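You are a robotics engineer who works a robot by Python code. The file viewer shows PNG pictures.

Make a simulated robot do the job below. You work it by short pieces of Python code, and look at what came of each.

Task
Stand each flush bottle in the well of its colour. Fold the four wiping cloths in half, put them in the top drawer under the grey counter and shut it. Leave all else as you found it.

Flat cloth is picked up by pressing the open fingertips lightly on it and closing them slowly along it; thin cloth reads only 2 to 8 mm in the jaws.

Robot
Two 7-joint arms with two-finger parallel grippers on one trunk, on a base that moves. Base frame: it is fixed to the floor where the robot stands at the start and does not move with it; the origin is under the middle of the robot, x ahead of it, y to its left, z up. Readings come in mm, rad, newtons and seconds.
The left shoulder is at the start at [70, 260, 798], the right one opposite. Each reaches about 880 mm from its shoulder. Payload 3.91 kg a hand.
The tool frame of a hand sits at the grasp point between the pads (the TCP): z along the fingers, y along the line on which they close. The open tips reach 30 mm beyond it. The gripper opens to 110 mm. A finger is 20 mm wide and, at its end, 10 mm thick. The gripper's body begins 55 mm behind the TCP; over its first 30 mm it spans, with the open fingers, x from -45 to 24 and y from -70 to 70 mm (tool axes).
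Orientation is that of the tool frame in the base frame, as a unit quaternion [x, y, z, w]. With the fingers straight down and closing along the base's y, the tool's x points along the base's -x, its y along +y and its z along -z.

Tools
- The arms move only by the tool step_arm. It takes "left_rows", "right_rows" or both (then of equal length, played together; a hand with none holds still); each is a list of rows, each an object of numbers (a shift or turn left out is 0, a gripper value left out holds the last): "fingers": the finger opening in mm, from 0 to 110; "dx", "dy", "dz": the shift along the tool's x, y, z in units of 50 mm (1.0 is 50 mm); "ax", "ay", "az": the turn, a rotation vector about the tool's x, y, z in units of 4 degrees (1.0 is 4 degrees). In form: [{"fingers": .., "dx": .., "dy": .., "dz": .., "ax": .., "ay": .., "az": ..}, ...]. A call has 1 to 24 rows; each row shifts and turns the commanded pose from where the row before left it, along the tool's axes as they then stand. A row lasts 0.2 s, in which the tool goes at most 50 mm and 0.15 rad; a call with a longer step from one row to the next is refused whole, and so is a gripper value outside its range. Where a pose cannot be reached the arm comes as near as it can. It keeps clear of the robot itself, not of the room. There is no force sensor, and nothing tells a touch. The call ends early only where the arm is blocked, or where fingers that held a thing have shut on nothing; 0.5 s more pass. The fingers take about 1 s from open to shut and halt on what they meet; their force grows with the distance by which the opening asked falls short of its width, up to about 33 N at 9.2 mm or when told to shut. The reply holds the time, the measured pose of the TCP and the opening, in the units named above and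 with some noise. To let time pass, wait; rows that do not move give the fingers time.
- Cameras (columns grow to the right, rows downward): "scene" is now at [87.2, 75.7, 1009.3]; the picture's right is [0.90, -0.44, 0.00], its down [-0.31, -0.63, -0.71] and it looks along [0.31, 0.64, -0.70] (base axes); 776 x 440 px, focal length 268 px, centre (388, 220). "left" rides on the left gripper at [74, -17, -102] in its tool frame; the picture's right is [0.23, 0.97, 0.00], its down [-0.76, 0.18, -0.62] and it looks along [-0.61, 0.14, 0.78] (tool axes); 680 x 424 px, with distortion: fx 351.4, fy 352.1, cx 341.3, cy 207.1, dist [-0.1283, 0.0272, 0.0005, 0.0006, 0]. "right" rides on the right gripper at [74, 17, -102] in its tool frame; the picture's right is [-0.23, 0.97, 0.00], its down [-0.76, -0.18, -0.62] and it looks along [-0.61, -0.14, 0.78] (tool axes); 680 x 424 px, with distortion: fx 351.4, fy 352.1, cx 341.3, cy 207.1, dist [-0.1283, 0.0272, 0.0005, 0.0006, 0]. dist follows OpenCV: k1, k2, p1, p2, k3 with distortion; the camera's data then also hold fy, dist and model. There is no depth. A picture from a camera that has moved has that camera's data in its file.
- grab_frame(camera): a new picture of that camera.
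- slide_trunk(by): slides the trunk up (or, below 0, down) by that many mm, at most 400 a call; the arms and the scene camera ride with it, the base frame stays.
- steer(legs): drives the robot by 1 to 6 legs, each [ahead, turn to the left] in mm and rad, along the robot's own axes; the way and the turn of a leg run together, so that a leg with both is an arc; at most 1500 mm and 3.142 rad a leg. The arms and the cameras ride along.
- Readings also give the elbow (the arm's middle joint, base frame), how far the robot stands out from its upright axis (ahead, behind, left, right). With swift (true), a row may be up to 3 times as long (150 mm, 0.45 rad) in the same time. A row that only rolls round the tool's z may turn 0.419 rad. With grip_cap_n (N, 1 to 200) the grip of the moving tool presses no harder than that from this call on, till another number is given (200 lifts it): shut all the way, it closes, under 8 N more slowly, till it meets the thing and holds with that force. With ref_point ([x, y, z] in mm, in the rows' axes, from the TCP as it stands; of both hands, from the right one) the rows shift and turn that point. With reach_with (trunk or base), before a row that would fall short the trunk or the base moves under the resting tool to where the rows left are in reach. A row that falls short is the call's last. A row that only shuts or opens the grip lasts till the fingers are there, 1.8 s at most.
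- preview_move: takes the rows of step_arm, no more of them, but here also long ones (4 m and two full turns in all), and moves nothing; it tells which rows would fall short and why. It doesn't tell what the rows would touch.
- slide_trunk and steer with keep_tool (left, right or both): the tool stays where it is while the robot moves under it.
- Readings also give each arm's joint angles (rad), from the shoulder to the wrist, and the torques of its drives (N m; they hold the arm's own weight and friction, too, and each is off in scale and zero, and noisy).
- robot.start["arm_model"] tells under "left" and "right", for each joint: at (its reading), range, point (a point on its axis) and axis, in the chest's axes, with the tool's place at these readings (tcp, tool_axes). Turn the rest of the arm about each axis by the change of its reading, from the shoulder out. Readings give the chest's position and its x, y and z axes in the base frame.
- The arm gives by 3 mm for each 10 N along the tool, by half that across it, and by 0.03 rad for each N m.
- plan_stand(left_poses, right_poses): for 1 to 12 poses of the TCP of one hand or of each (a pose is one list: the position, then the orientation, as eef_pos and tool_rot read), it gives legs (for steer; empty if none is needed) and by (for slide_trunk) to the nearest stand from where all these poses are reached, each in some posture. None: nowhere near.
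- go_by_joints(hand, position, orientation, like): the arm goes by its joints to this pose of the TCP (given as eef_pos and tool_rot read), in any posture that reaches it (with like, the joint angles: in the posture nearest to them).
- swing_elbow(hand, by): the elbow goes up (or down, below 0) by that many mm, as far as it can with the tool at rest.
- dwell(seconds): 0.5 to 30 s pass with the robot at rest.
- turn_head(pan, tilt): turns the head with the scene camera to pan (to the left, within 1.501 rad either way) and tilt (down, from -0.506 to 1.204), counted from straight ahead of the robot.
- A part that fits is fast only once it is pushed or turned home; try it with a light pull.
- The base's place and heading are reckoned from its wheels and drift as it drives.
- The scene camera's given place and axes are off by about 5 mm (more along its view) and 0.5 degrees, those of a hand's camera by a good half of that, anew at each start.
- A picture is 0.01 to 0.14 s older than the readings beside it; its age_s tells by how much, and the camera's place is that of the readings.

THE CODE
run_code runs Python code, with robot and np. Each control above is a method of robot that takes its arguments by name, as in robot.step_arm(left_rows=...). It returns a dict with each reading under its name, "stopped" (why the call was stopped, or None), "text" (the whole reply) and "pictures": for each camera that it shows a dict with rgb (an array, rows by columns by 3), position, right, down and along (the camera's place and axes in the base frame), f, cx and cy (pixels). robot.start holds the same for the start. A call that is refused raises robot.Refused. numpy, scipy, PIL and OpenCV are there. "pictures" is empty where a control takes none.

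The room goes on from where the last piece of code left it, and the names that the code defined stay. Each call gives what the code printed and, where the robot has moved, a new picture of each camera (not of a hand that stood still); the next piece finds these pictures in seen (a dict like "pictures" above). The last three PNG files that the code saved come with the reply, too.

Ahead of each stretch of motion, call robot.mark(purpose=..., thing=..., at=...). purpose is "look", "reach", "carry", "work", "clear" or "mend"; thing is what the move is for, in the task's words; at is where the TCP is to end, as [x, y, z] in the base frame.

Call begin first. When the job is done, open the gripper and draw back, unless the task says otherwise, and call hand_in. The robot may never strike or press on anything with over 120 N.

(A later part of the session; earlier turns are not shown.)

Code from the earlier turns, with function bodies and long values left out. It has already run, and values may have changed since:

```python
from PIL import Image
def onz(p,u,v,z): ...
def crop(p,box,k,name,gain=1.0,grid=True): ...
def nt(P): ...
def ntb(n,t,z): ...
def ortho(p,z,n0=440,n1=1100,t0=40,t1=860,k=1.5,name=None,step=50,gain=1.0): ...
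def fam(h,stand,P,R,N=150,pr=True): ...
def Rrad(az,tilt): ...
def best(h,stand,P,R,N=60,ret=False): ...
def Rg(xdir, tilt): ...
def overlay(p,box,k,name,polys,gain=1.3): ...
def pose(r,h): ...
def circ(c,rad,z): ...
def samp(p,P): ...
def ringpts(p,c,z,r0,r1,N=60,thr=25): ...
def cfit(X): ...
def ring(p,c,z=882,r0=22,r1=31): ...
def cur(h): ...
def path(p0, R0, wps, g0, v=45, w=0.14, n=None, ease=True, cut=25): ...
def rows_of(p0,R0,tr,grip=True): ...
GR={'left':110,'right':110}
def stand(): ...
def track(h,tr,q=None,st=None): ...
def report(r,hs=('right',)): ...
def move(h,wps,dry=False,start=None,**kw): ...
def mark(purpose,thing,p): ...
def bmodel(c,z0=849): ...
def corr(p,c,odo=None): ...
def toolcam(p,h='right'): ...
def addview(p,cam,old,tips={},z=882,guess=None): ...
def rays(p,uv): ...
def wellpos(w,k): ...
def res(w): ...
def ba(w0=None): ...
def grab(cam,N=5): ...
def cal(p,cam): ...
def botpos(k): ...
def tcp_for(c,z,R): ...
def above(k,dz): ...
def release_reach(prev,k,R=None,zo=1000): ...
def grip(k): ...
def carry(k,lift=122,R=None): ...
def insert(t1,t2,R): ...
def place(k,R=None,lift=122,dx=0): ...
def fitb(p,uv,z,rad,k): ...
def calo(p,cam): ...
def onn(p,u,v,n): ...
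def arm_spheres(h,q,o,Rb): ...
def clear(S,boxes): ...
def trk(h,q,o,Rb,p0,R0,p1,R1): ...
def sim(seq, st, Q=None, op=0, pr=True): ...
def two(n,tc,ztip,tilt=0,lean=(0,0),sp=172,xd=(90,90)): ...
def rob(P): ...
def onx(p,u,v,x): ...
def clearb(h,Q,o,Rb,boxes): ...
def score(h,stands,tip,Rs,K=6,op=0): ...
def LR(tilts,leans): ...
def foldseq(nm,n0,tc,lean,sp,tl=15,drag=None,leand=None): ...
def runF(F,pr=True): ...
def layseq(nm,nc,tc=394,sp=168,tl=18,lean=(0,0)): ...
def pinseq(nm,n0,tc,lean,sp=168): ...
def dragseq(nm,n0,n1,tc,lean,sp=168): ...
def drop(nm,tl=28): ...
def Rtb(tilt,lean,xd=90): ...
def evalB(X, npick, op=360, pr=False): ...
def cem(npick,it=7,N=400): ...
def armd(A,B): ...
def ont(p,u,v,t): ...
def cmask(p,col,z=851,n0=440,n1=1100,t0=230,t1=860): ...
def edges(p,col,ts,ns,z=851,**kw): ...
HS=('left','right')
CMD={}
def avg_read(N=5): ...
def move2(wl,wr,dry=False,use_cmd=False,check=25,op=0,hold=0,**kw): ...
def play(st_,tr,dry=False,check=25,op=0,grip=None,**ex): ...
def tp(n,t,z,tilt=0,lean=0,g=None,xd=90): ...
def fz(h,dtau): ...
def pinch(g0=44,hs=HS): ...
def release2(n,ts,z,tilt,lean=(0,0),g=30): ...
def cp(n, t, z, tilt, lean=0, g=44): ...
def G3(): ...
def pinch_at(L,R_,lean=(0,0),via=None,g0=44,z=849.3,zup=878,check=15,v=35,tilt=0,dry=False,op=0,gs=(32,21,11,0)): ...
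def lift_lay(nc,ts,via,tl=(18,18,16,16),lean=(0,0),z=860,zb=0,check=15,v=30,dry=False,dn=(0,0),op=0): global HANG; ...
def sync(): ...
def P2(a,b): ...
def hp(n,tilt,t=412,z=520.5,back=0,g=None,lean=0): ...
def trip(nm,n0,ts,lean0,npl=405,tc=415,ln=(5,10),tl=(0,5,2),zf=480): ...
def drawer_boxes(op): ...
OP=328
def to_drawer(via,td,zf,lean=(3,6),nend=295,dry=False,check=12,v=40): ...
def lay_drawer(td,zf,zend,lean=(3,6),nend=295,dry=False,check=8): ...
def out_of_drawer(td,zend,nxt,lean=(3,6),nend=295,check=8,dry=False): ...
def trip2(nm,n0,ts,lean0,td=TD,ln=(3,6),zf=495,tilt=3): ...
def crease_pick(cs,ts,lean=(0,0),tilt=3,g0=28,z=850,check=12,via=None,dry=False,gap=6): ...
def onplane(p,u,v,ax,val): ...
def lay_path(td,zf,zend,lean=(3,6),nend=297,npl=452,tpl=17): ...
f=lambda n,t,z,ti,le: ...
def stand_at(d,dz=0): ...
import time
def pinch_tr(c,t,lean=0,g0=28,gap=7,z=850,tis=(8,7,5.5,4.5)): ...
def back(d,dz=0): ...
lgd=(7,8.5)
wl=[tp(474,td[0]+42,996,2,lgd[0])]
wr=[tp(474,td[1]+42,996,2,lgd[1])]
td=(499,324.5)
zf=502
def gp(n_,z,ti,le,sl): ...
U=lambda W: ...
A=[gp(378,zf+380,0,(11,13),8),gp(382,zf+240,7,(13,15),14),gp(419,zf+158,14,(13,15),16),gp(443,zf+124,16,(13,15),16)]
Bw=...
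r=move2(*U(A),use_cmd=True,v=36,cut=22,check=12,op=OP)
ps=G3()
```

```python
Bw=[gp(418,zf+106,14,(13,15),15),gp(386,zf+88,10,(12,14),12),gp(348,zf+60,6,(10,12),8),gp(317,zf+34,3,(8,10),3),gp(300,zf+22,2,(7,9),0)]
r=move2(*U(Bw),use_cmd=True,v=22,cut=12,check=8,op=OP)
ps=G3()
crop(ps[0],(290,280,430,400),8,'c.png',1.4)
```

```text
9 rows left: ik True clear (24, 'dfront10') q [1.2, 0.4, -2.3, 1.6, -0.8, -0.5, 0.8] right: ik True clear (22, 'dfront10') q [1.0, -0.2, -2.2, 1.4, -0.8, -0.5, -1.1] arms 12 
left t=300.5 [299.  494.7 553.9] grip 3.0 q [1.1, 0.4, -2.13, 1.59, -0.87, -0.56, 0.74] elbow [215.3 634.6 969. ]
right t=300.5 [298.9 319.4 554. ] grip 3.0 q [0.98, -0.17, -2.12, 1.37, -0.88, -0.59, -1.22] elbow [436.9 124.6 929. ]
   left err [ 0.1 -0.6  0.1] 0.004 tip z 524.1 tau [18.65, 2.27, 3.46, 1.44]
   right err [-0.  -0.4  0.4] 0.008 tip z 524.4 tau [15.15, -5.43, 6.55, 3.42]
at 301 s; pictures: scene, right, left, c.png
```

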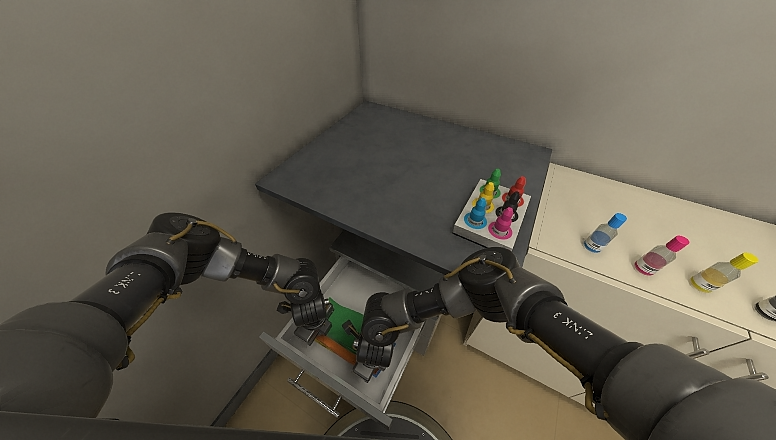

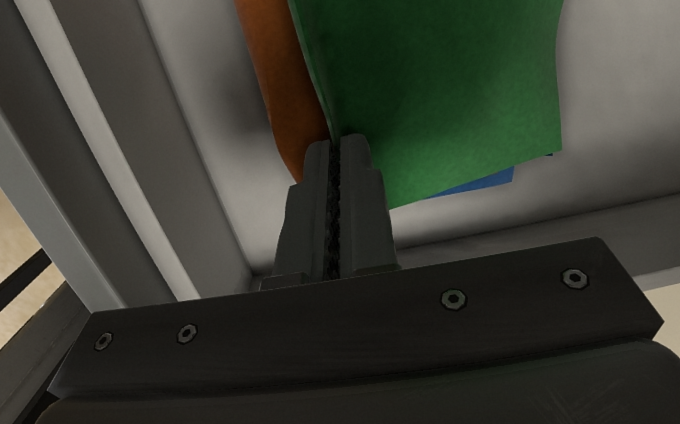

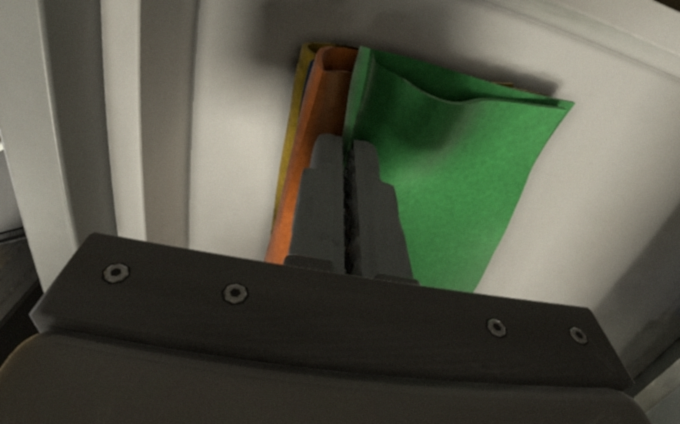

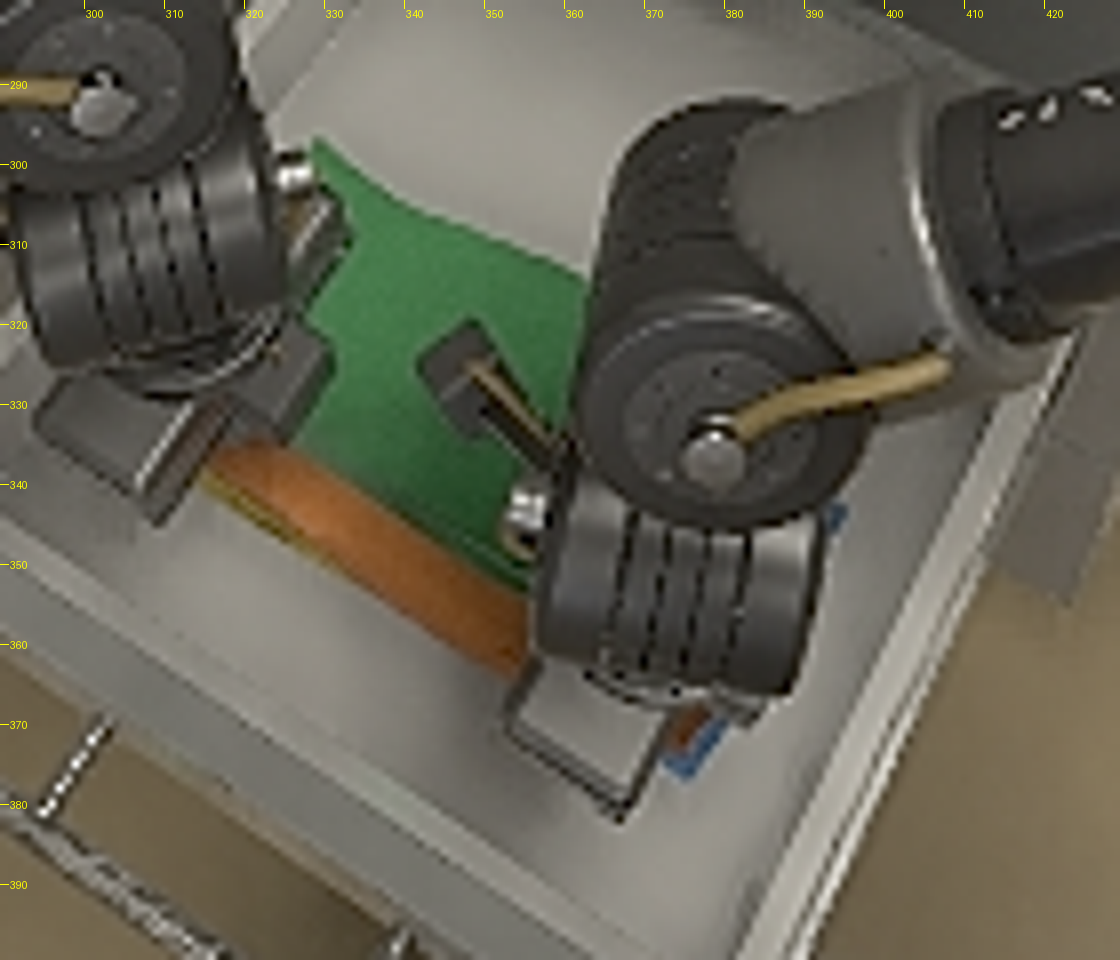

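```python
S=cal(grab('scene',4),'scene')
overlay(S,(255,320,400,435),8,'a.png',[([ntb(153,330,520.5),ntb(153,498,520.5)],(255,0,0)),([ntb(193,207,581),ntb(193,618,581)],(0,255,0))],1.5)
wl=[tp(299,499,570,2,7,30),tp(280,492,625,6,5,32),tp(190,455,640,15,1,34),hp(153,20,428,back=55,g=34)]
wr=[tp(299,324.5,570,2,9,30),tp(315,318,736,0,6,32),tp(370,280,900,0,0,34),tp(385,255,945,0,0,34)]
move2(wl,wr,use_cmd=True,v=36,cut=25,check=8,op=OP,dry=True)
s=stand();S1=(s[0][0],s[0][1],np.degrees(np.arctan2(s[1][1,0],s[1][0,0])),s[0][2])
Q=sim([(str(k),*P2(a,b)) for k,(a,b) in enumerate(zip(wl,wr))],S1,op=OP)
for n_,ti in((153,20),(231,25),(330,29),(430,33),(483,35)):
    Q=sim([(str(n_),hp(n_,ti,428)[:2],None)],S1,Q=Q,op=max(0,481-n_))
```

```text
14 rows left: ik True clear (23, 'lwall4') q [0.5, 0.9, -2.0, 2.1, 0.5, -1.1, -0.6] right: ik True clear (20, 'counter4') q [1.9, 0.1, -1.6, 2.1, -1.4, 0.3, -0.6] arms 13 
0              l ok  [1.2,0.4,-2.1,1.7,-1.0,-0.6,0.8]       44 dfront10    | r ok  [1.1,-0.2,-2.0,1.5,-1.0,-0.6,-1.1]     23 counter4    | arms 31
1              l ok  [1.3,0.5,-2.1,2.0,-1.1,-0.7,1.0]       57 lwall4      | r ok  [1.4,-0.1,-1.8,1.9,-1.4,-0.3,-0.7]     47 bottles4    | arms 16
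2              l ok  [1.1,0.7,-2.1,2.3,-0.9,-1.1,0.9]       30 lwall4      | r ok  [1.8,-0.0,-1.6,2.1,-1.4,0.2,-0.6]      76 counter14   | arms 168
3              l ok  [0.5,0.9,-2.0,2.1,0.5,-1.1,-0.6]       23 lwall4      | r ok  [1.9,0.1,-1.6,2.1,-1.4,0.3,-0.6]      148 bottles14   | arms 296
153            l ok  [0.5,0.8,-2.0,1.9,0.3,-1.0,-0.4]       28 dfront14    |                                                               arms 296
231            l ok  [0.6,0.7,-1.9,1.8,0.2,-0.9,-0.3]       32 dfront14    |                                                               arms 296
330            l ok  [0.6,0.6,-1.8,1.7,-0.0,-0.9,-0.2]      36 dfront14    |                                                               arms 290
430            l ok  [0.7,0.4,-1.7,1.4,-0.1,-0.7,-0.1]      40 dfront14    |                                                               arms 265
483            l ok  [0.7,0.3,-1.7,1.2,-0.1,-0.6,-0.1]      24 unit14      |                                                               arms 244
at 301 s; pictures: scene, a.png
```

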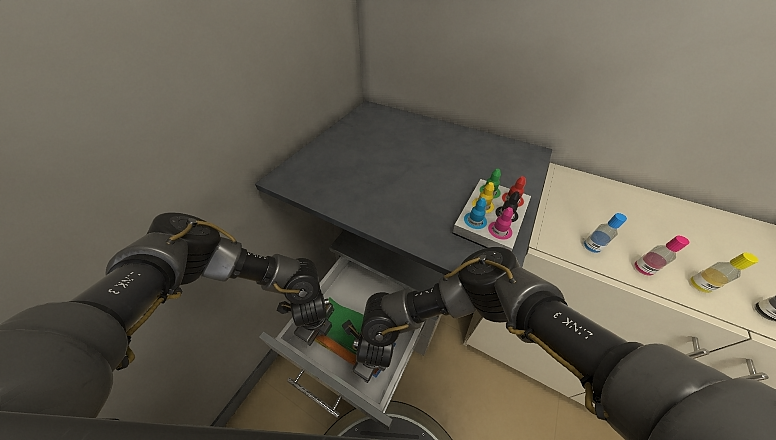

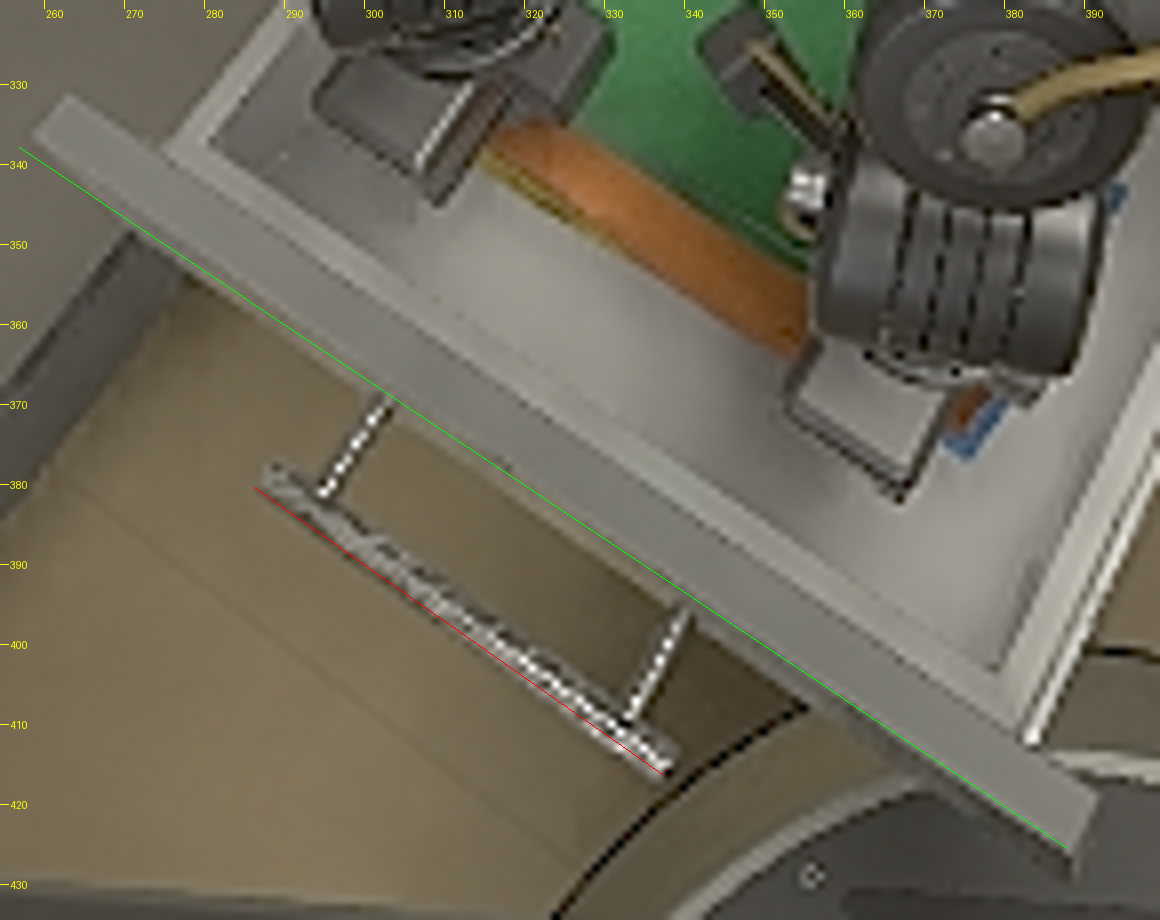

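```python
mark('clear','green wiping cloth',(299,412,600))
r=move2([tp(299,td[0],527,2,7,30)],[tp(299,td[1],527,2,9,30)],use_cmd=True,n=2,ease=False,hold=2,check=8,op=OP)
if r is not None:
    wl=[tp(299,499,572,2,7,30),tp(282,490,628,6,5,32),tp(195,448,642,15,1,34),hp(157,20,422,back=55,g=34)]
    wr=[tp(299,324.5,572,2,9,30),tp(315,316,736,0,7,32),tp(370,280,900,0,0,34),tp(385,255,945,0,0,34)]
    mark('reach','top drawer',hp(157,20,422)[0])
    r=move2(wl,wr,use_cmd=True,v=36,cut=25,check=8,op=OP)
ps=G3()
ortho(ps[0],510,140,560,200,640,2,'o.png')
overlay(ps[1],(150,0,680,300),2.5,'b.png',[([ntb(157,330,520.5),ntb(157,498,520.5)],(255,0,0))],1.6)
```

```text
4 rows left: ik True clear (24, 'dfront10') q [1.1, 0.4, -2.1, 1.6, -0.9, -0.6, 0.7] right: ik True clear (15, 'counter4') q [1.0, -0.2, -2.1, 1.4, -0.9, -0.6, -1.2] arms 31 
left t=301.5 [298.  495.2 556.6] grip 30.3 q [1.1, 0.41, -2.13, 1.6, -0.88, -0.57, 0.74] elbow [214.7 635.9 971. ]
right t=301.5 [298.5 319.  556.7] grip 30.0 q [0.98, -0.16, -2.11, 1.38, -0.89, -0.59, -1.21] elbow [437.8 124.3 931. ]
   left err [ 0.1 -0.2 -0.2] 0.006 tip z 526.9 tau [17.61, 1.33, 4.32, 1.69]
   right err [ 0.5 -0.9  0.1] 0.004 tip z 527.1 tau [15.68, -6.44, 7.33, 3.07]
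14 rows left: ik True clear (28, 'lwall4') q [0.5, 0.8, -2.1, 2.1, 0.5, -1.1, -0.6] right: ik True clear (21, 'counter4') q [1.9, 0.1, -1.6, 2.1, -1.4, 0.3, -0.6] arms 14 
left t=304.9 [132.2 421.9 586.6] grip 33.7 q [0.47, 0.85, -2.0, 2.13, 0.49, -1.09, -0.59] elbow [-26.3 677.8 900. ]
right t=304.9 [385.3 254.6 975.1] grip 32.9 q [2.02, 0.08, -1.74, 2.14, -1.22, 0.3, -0.62] elbow [ 516.1   64.2 1308. ]
   left err [-0.9 -0.1  0.3] 0.004 tip z 558.4 tau [5.17, 7.26, 1.12, 5.95]
   right err [ 0.3 -0.4  0.1] 0.003 tip z 945.1 tau [16.78, 1.35, 7.94, -1.62]
at 305 s; pictures: scene, right, left, o.png, b.png
```

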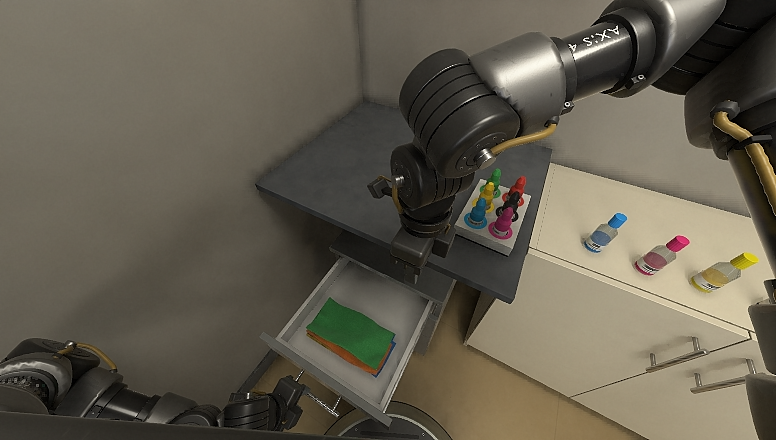

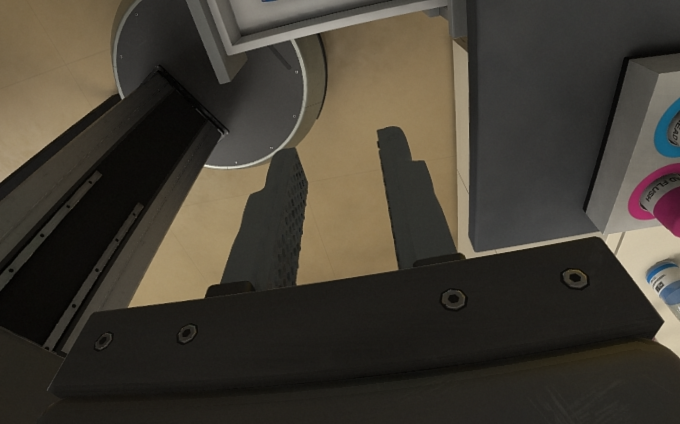

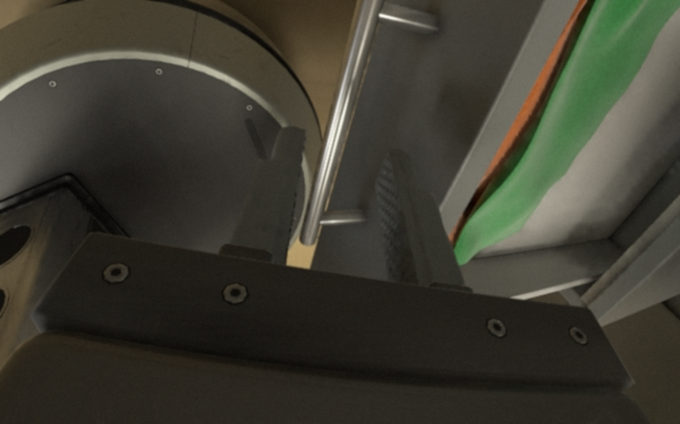

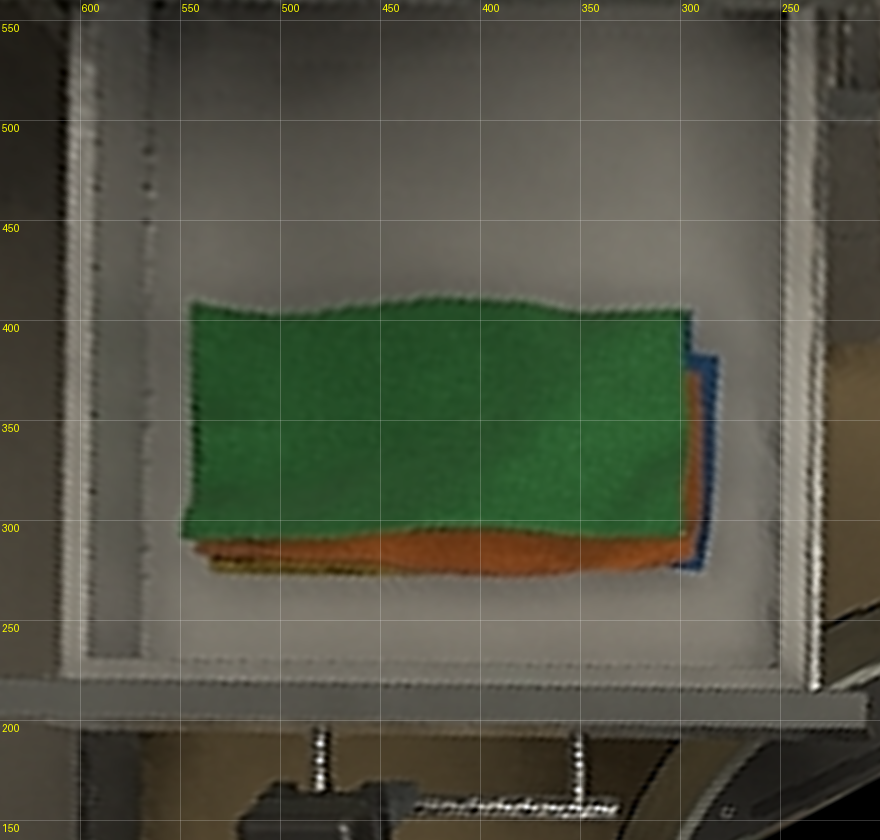

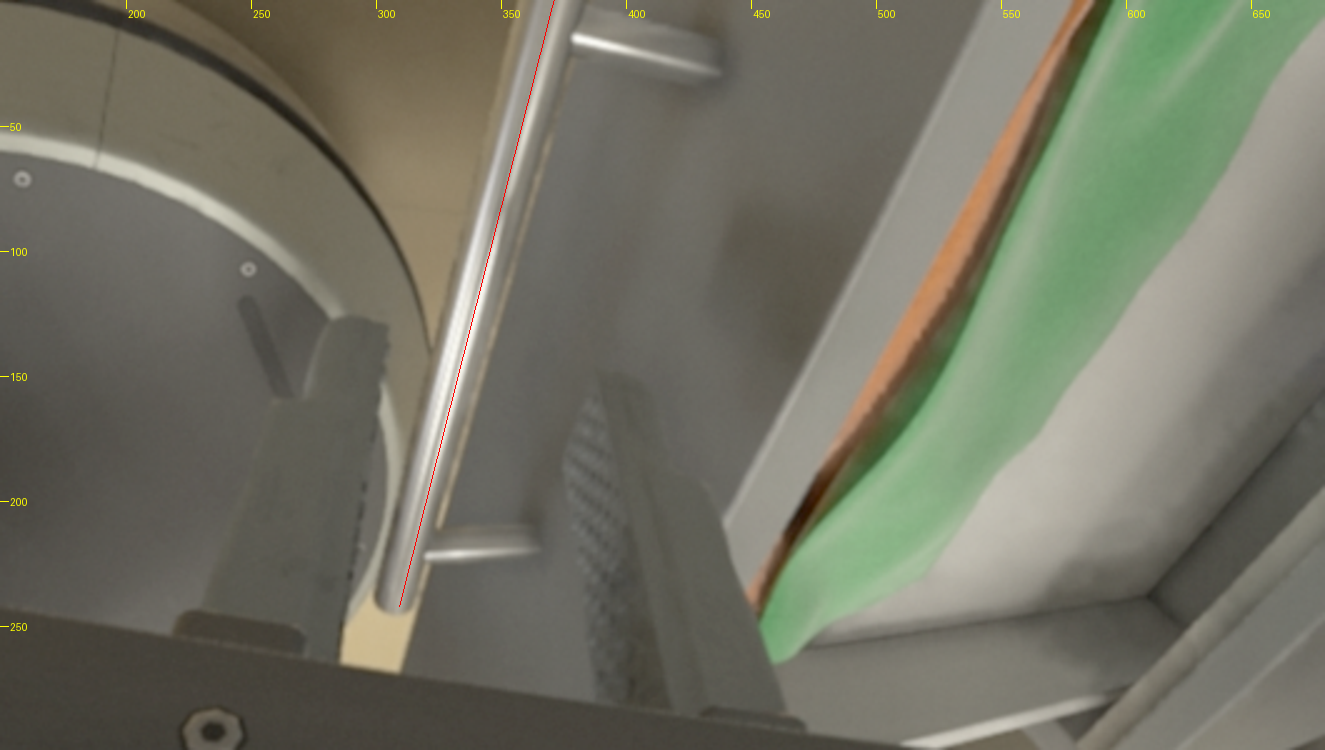

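```python
S=cal(grab('scene',8),'scene');L=cal(grab('left',6),'left')
crop(S,(298,285,408,385),10,'a.png',1.3);crop(L,(440,0,680,290),4,'b.png',1.3)
def rayn(p,u,v,n_):
    C=nt(p['position']);A_=nt(onz(p,u,v,0));d=A_-C;return C+d*(n_-C[0])/d[0]
for u,v in((585,20),(540,130),(500,190),(470,230)): print([np.round(rayn(L,u,v,n_)).tolist() for n_ in(285,295)])
print(nt(S['position']))
```

```text
[[285.0, 502.0, 531.0], [295.0, 503.0, 524.0]]
[[285.0, 436.0, 542.0], [295.0, 433.0, 535.0]]
[[285.0, 386.0, 539.0], [295.0, 380.0, 532.0]]
[[285.0, 342.0, 535.0], [295.0, 335.0, 528.0]]
[ 147.1  184.5 1355.4]
at 305 s; pictures: a.png, b.png
```

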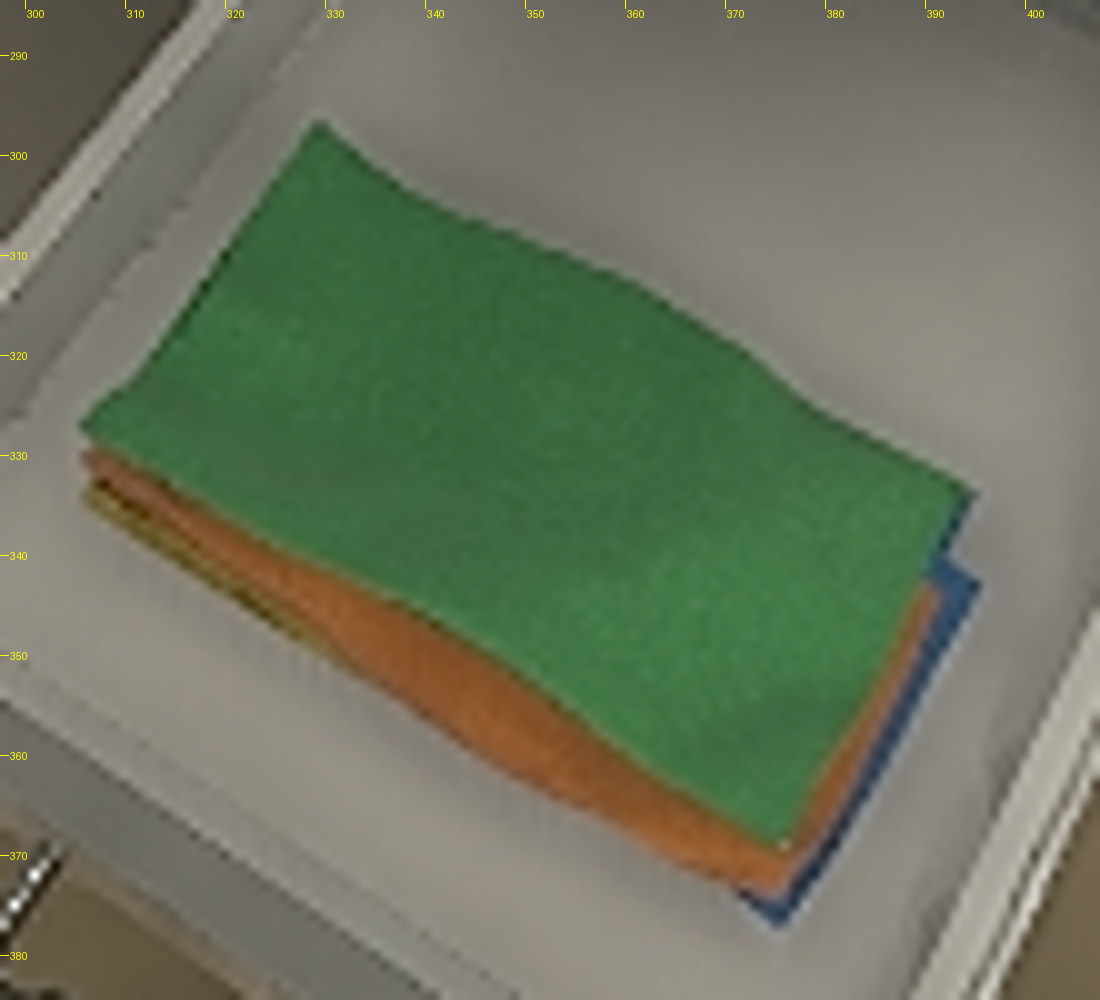

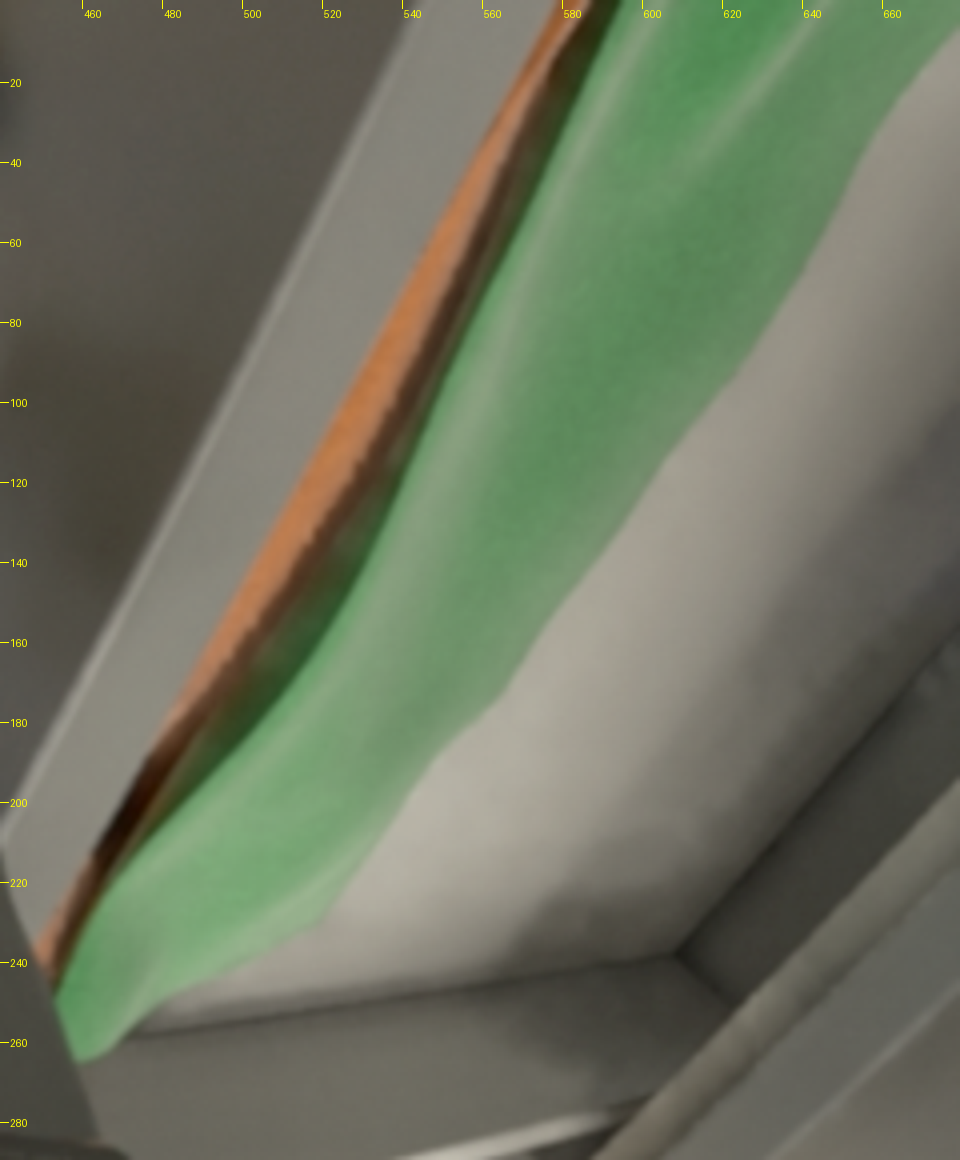

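```python
mark('reach','top drawer',hp(156.5,20,422)[0])
r=move2([hp(156.5,20,422,g=34)],None,use_cmd=True,v=22,check=10,op=OP)
if r is not None:
    r=robot.step_arm(left_rows=[{'fingers':0}],grip_cap_n=25);GR['left']=0;report(r,('left',))
    print('err',cur('left')[0]-CMD['left'][0])
    if 7<r['left_grip_width']<16:
        mark('work','top drawer',hp(483,35,420)[0])
        W=[hp(n_,ti,422-2*(n_-156)/325) for n_,ti in((231,25),(330,29),(430,33),(474,35))]
        r=move2(W,None,use_cmd=True,v=24,check=10,op=0)
ps=G3()
crop(ps[0],(310,220,480,380),7,'a.png',1.7)
```

```text
4 rows left: ik True clear (28, 'dfront20') q [0.5, 0.8, -2.0, 1.9, 0.3, -1.0, -0.4]  
left t=306.1 [151.5 421.4 534.3] grip 33.7 q [0.46, 0.77, -1.95, 1.92, 0.3, -0.99, -0.41] elbow [ -7.7 661.6 882. ]
   left err [ 0.2 -0.6 -0.3] 0.002 tip z 506.1 tau [6.42, 7.09, 1.61, 6.01]
left t=307.5 [150.6 421.4 533.7] grip 11.8 q [0.46, 0.77, -1.95, 1.92, 0.28, -0.99, -0.41] elbow [ -7.7 661.6 882. ]
err [-0.8 -0.6 -0.9]
15 rows left: ik True clear (32, 'unit14') q [0.7, 0.3, -1.7, 1.3, -0.1, -0.7, -0.2]  
left t=310.9 [465.4 418.  531.5] grip 11.8 q [0.72, 0.34, -1.65, 1.27, -0.14, -0.66, -0.18] elbow [161.5 579.5 869. ]
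   left err [ 0.  -2.  -1.3] 0.017 tip z 506.8 tau [20.07, 2.75, 6.33, 2.43]
at 311 s; pictures: scene, left, a.png
```

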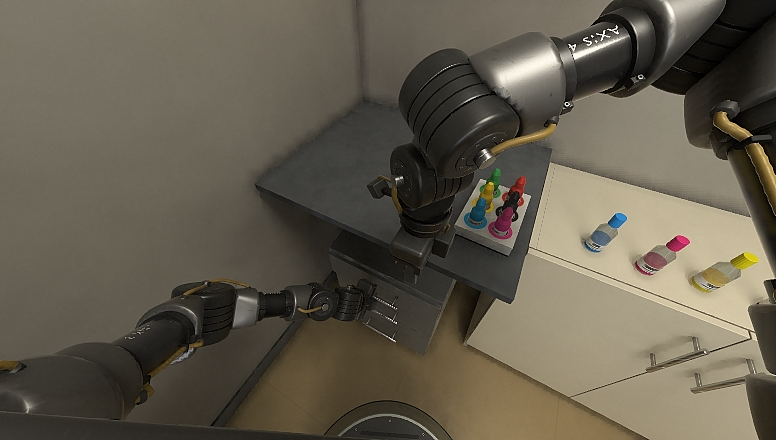

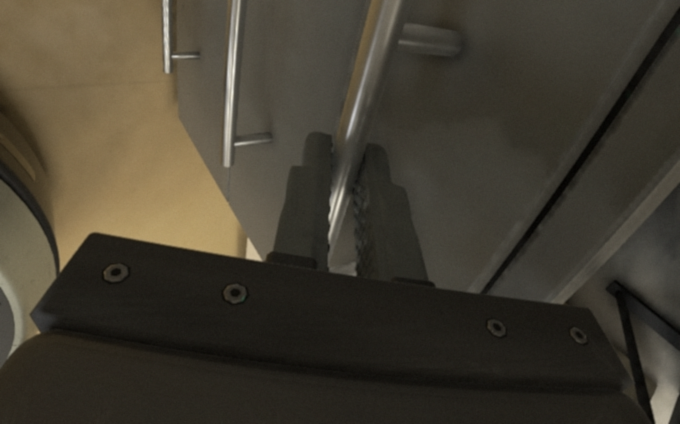

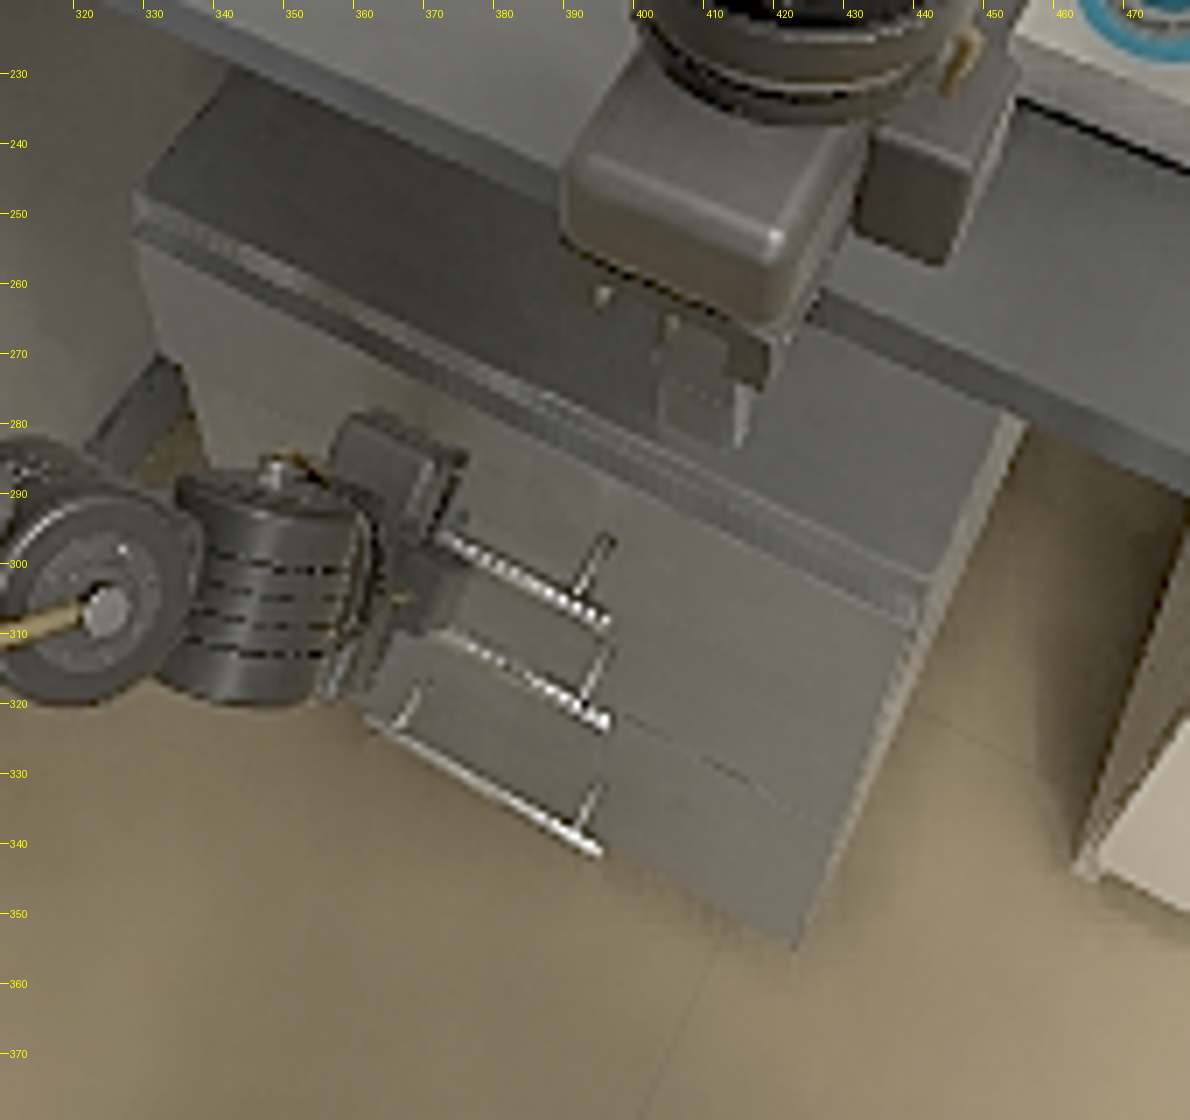

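```python
r=move2([hp(486,35,418.5)],None,use_cmd=True,n=3,check=10,op=0)
ps=G3()
crop(ps[0],(310,220,480,380),7,'a.png',1.7);crop(ps[1],(400,0,680,320),3.5,'b.png',1.8)
```

```text
3 rows left: ik True clear (22, 'unit20') q [0.7, 0.3, -1.6, 1.2, -0.1, -0.7, -0.2]  
left t=311.9 [475.5 417.8 531.5] grip 11.8 q [0.72, 0.32, -1.64, 1.23, -0.16, -0.65, -0.18] elbow [168. 574. 869.]
   left err [-1.9 -0.7 -1.3] 0.014 tip z 506.8 tau [22.46, 0.62, 7.4, 2.92]
at 312 s; pictures: scene, left, a.png, b.png
```

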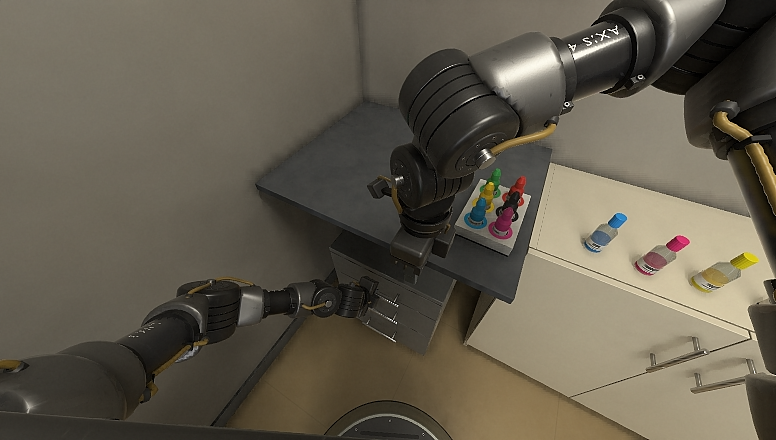

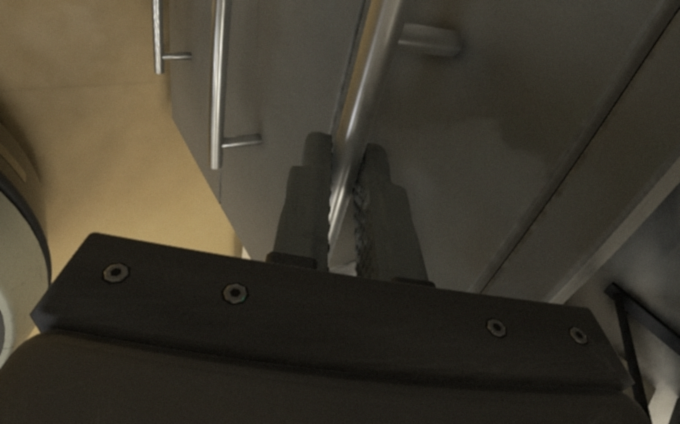

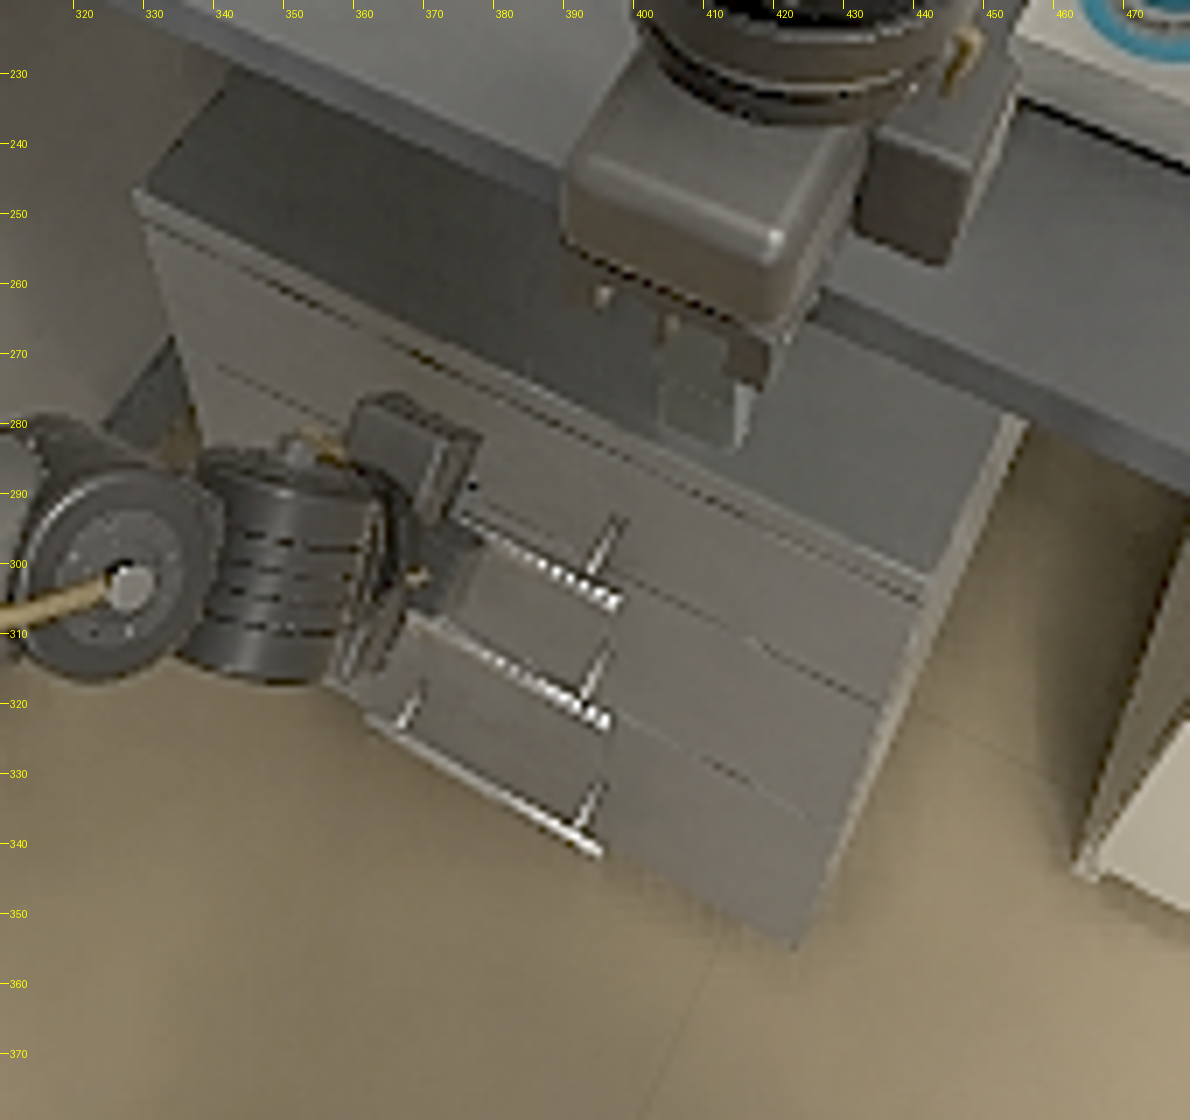

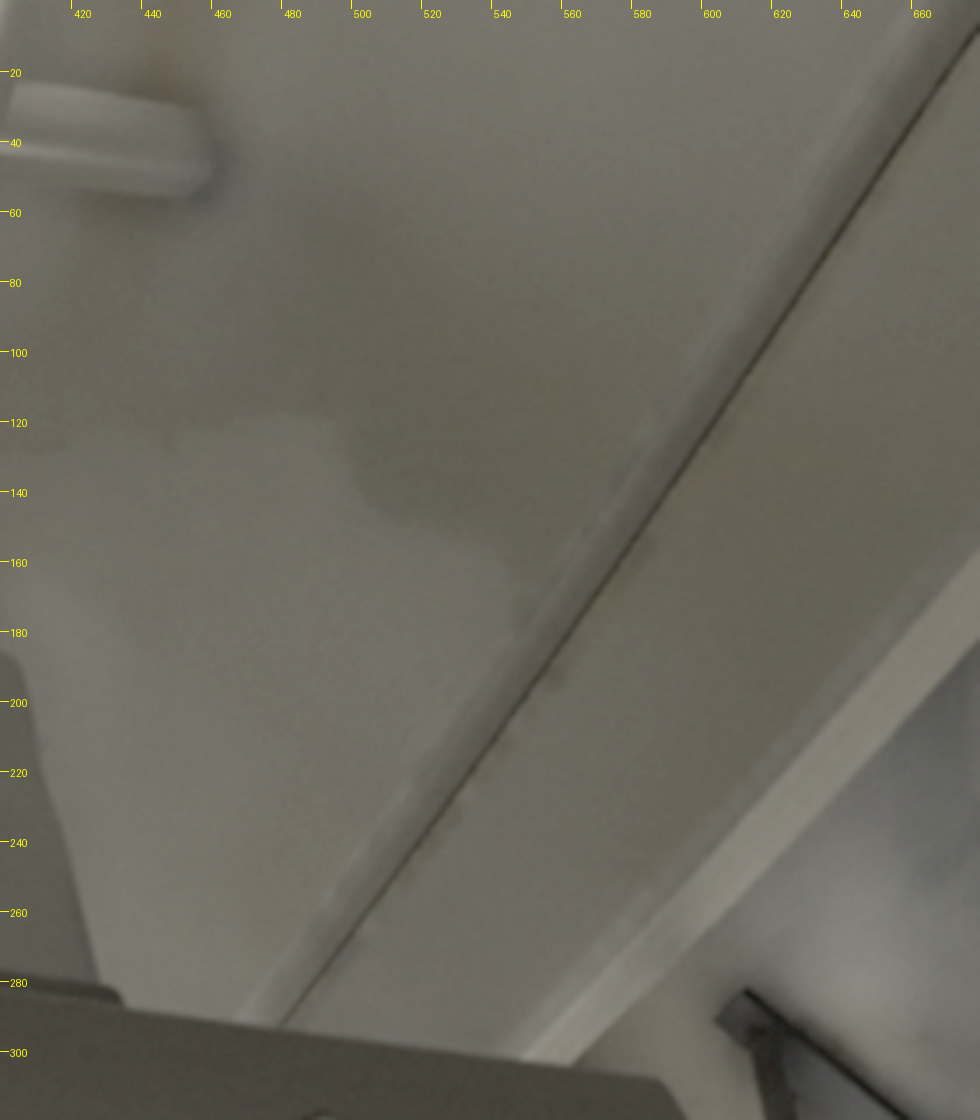

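```python
mark('clear','top drawer',hp(484,35,418,back=170)[0])
r=robot.step_arm(left_rows=[{'fingers':34}],grip_cap_n=200);GR['left']=34;report(r,('left',))
r=move2([hp(484,35,418,back=45,g=34),hp(484,35,418,back=170,g=50)],None,use_cmd=True,v=36,cut=10,check=10,op=0)
S=cal(grab('scene',6),'scene');R_=cal(grab('right',4),'right')
crop(S,(310,220,480,380),7,'a.png',1.7);crop(S,(440,155,560,270),9,'b.png',1.2)
Image.fromarray(S['rgb']).resize((1552,880),Image.LANCZOS).save('s.png')
```

```text
left t=312.7 [477.7 418.9 533.3] grip 33.7 q [0.72, 0.32, -1.64, 1.23, -0.14, -0.65, -0.18] elbow [168. 574. 869.]
6 rows left: ik True clear (39, 'unit20') q [0.7, 0.6, -1.5, 2.0, -0.5, -1.1, 0.1]  
left t=314.6 [377.6 419.  671.5] grip 50.7 q [0.75, 0.63, -1.53, 1.99, -0.44, -1.08, 0.05] elbow [103.4 663.1 910. ]
   left err [-0.3  1.  -0.5] 0.004 tip z 646.9 tau [14.24, 3.08, 5.34, 4.76]
at 315 s; pictures: scene, left, a.png, b.png, s.png
```

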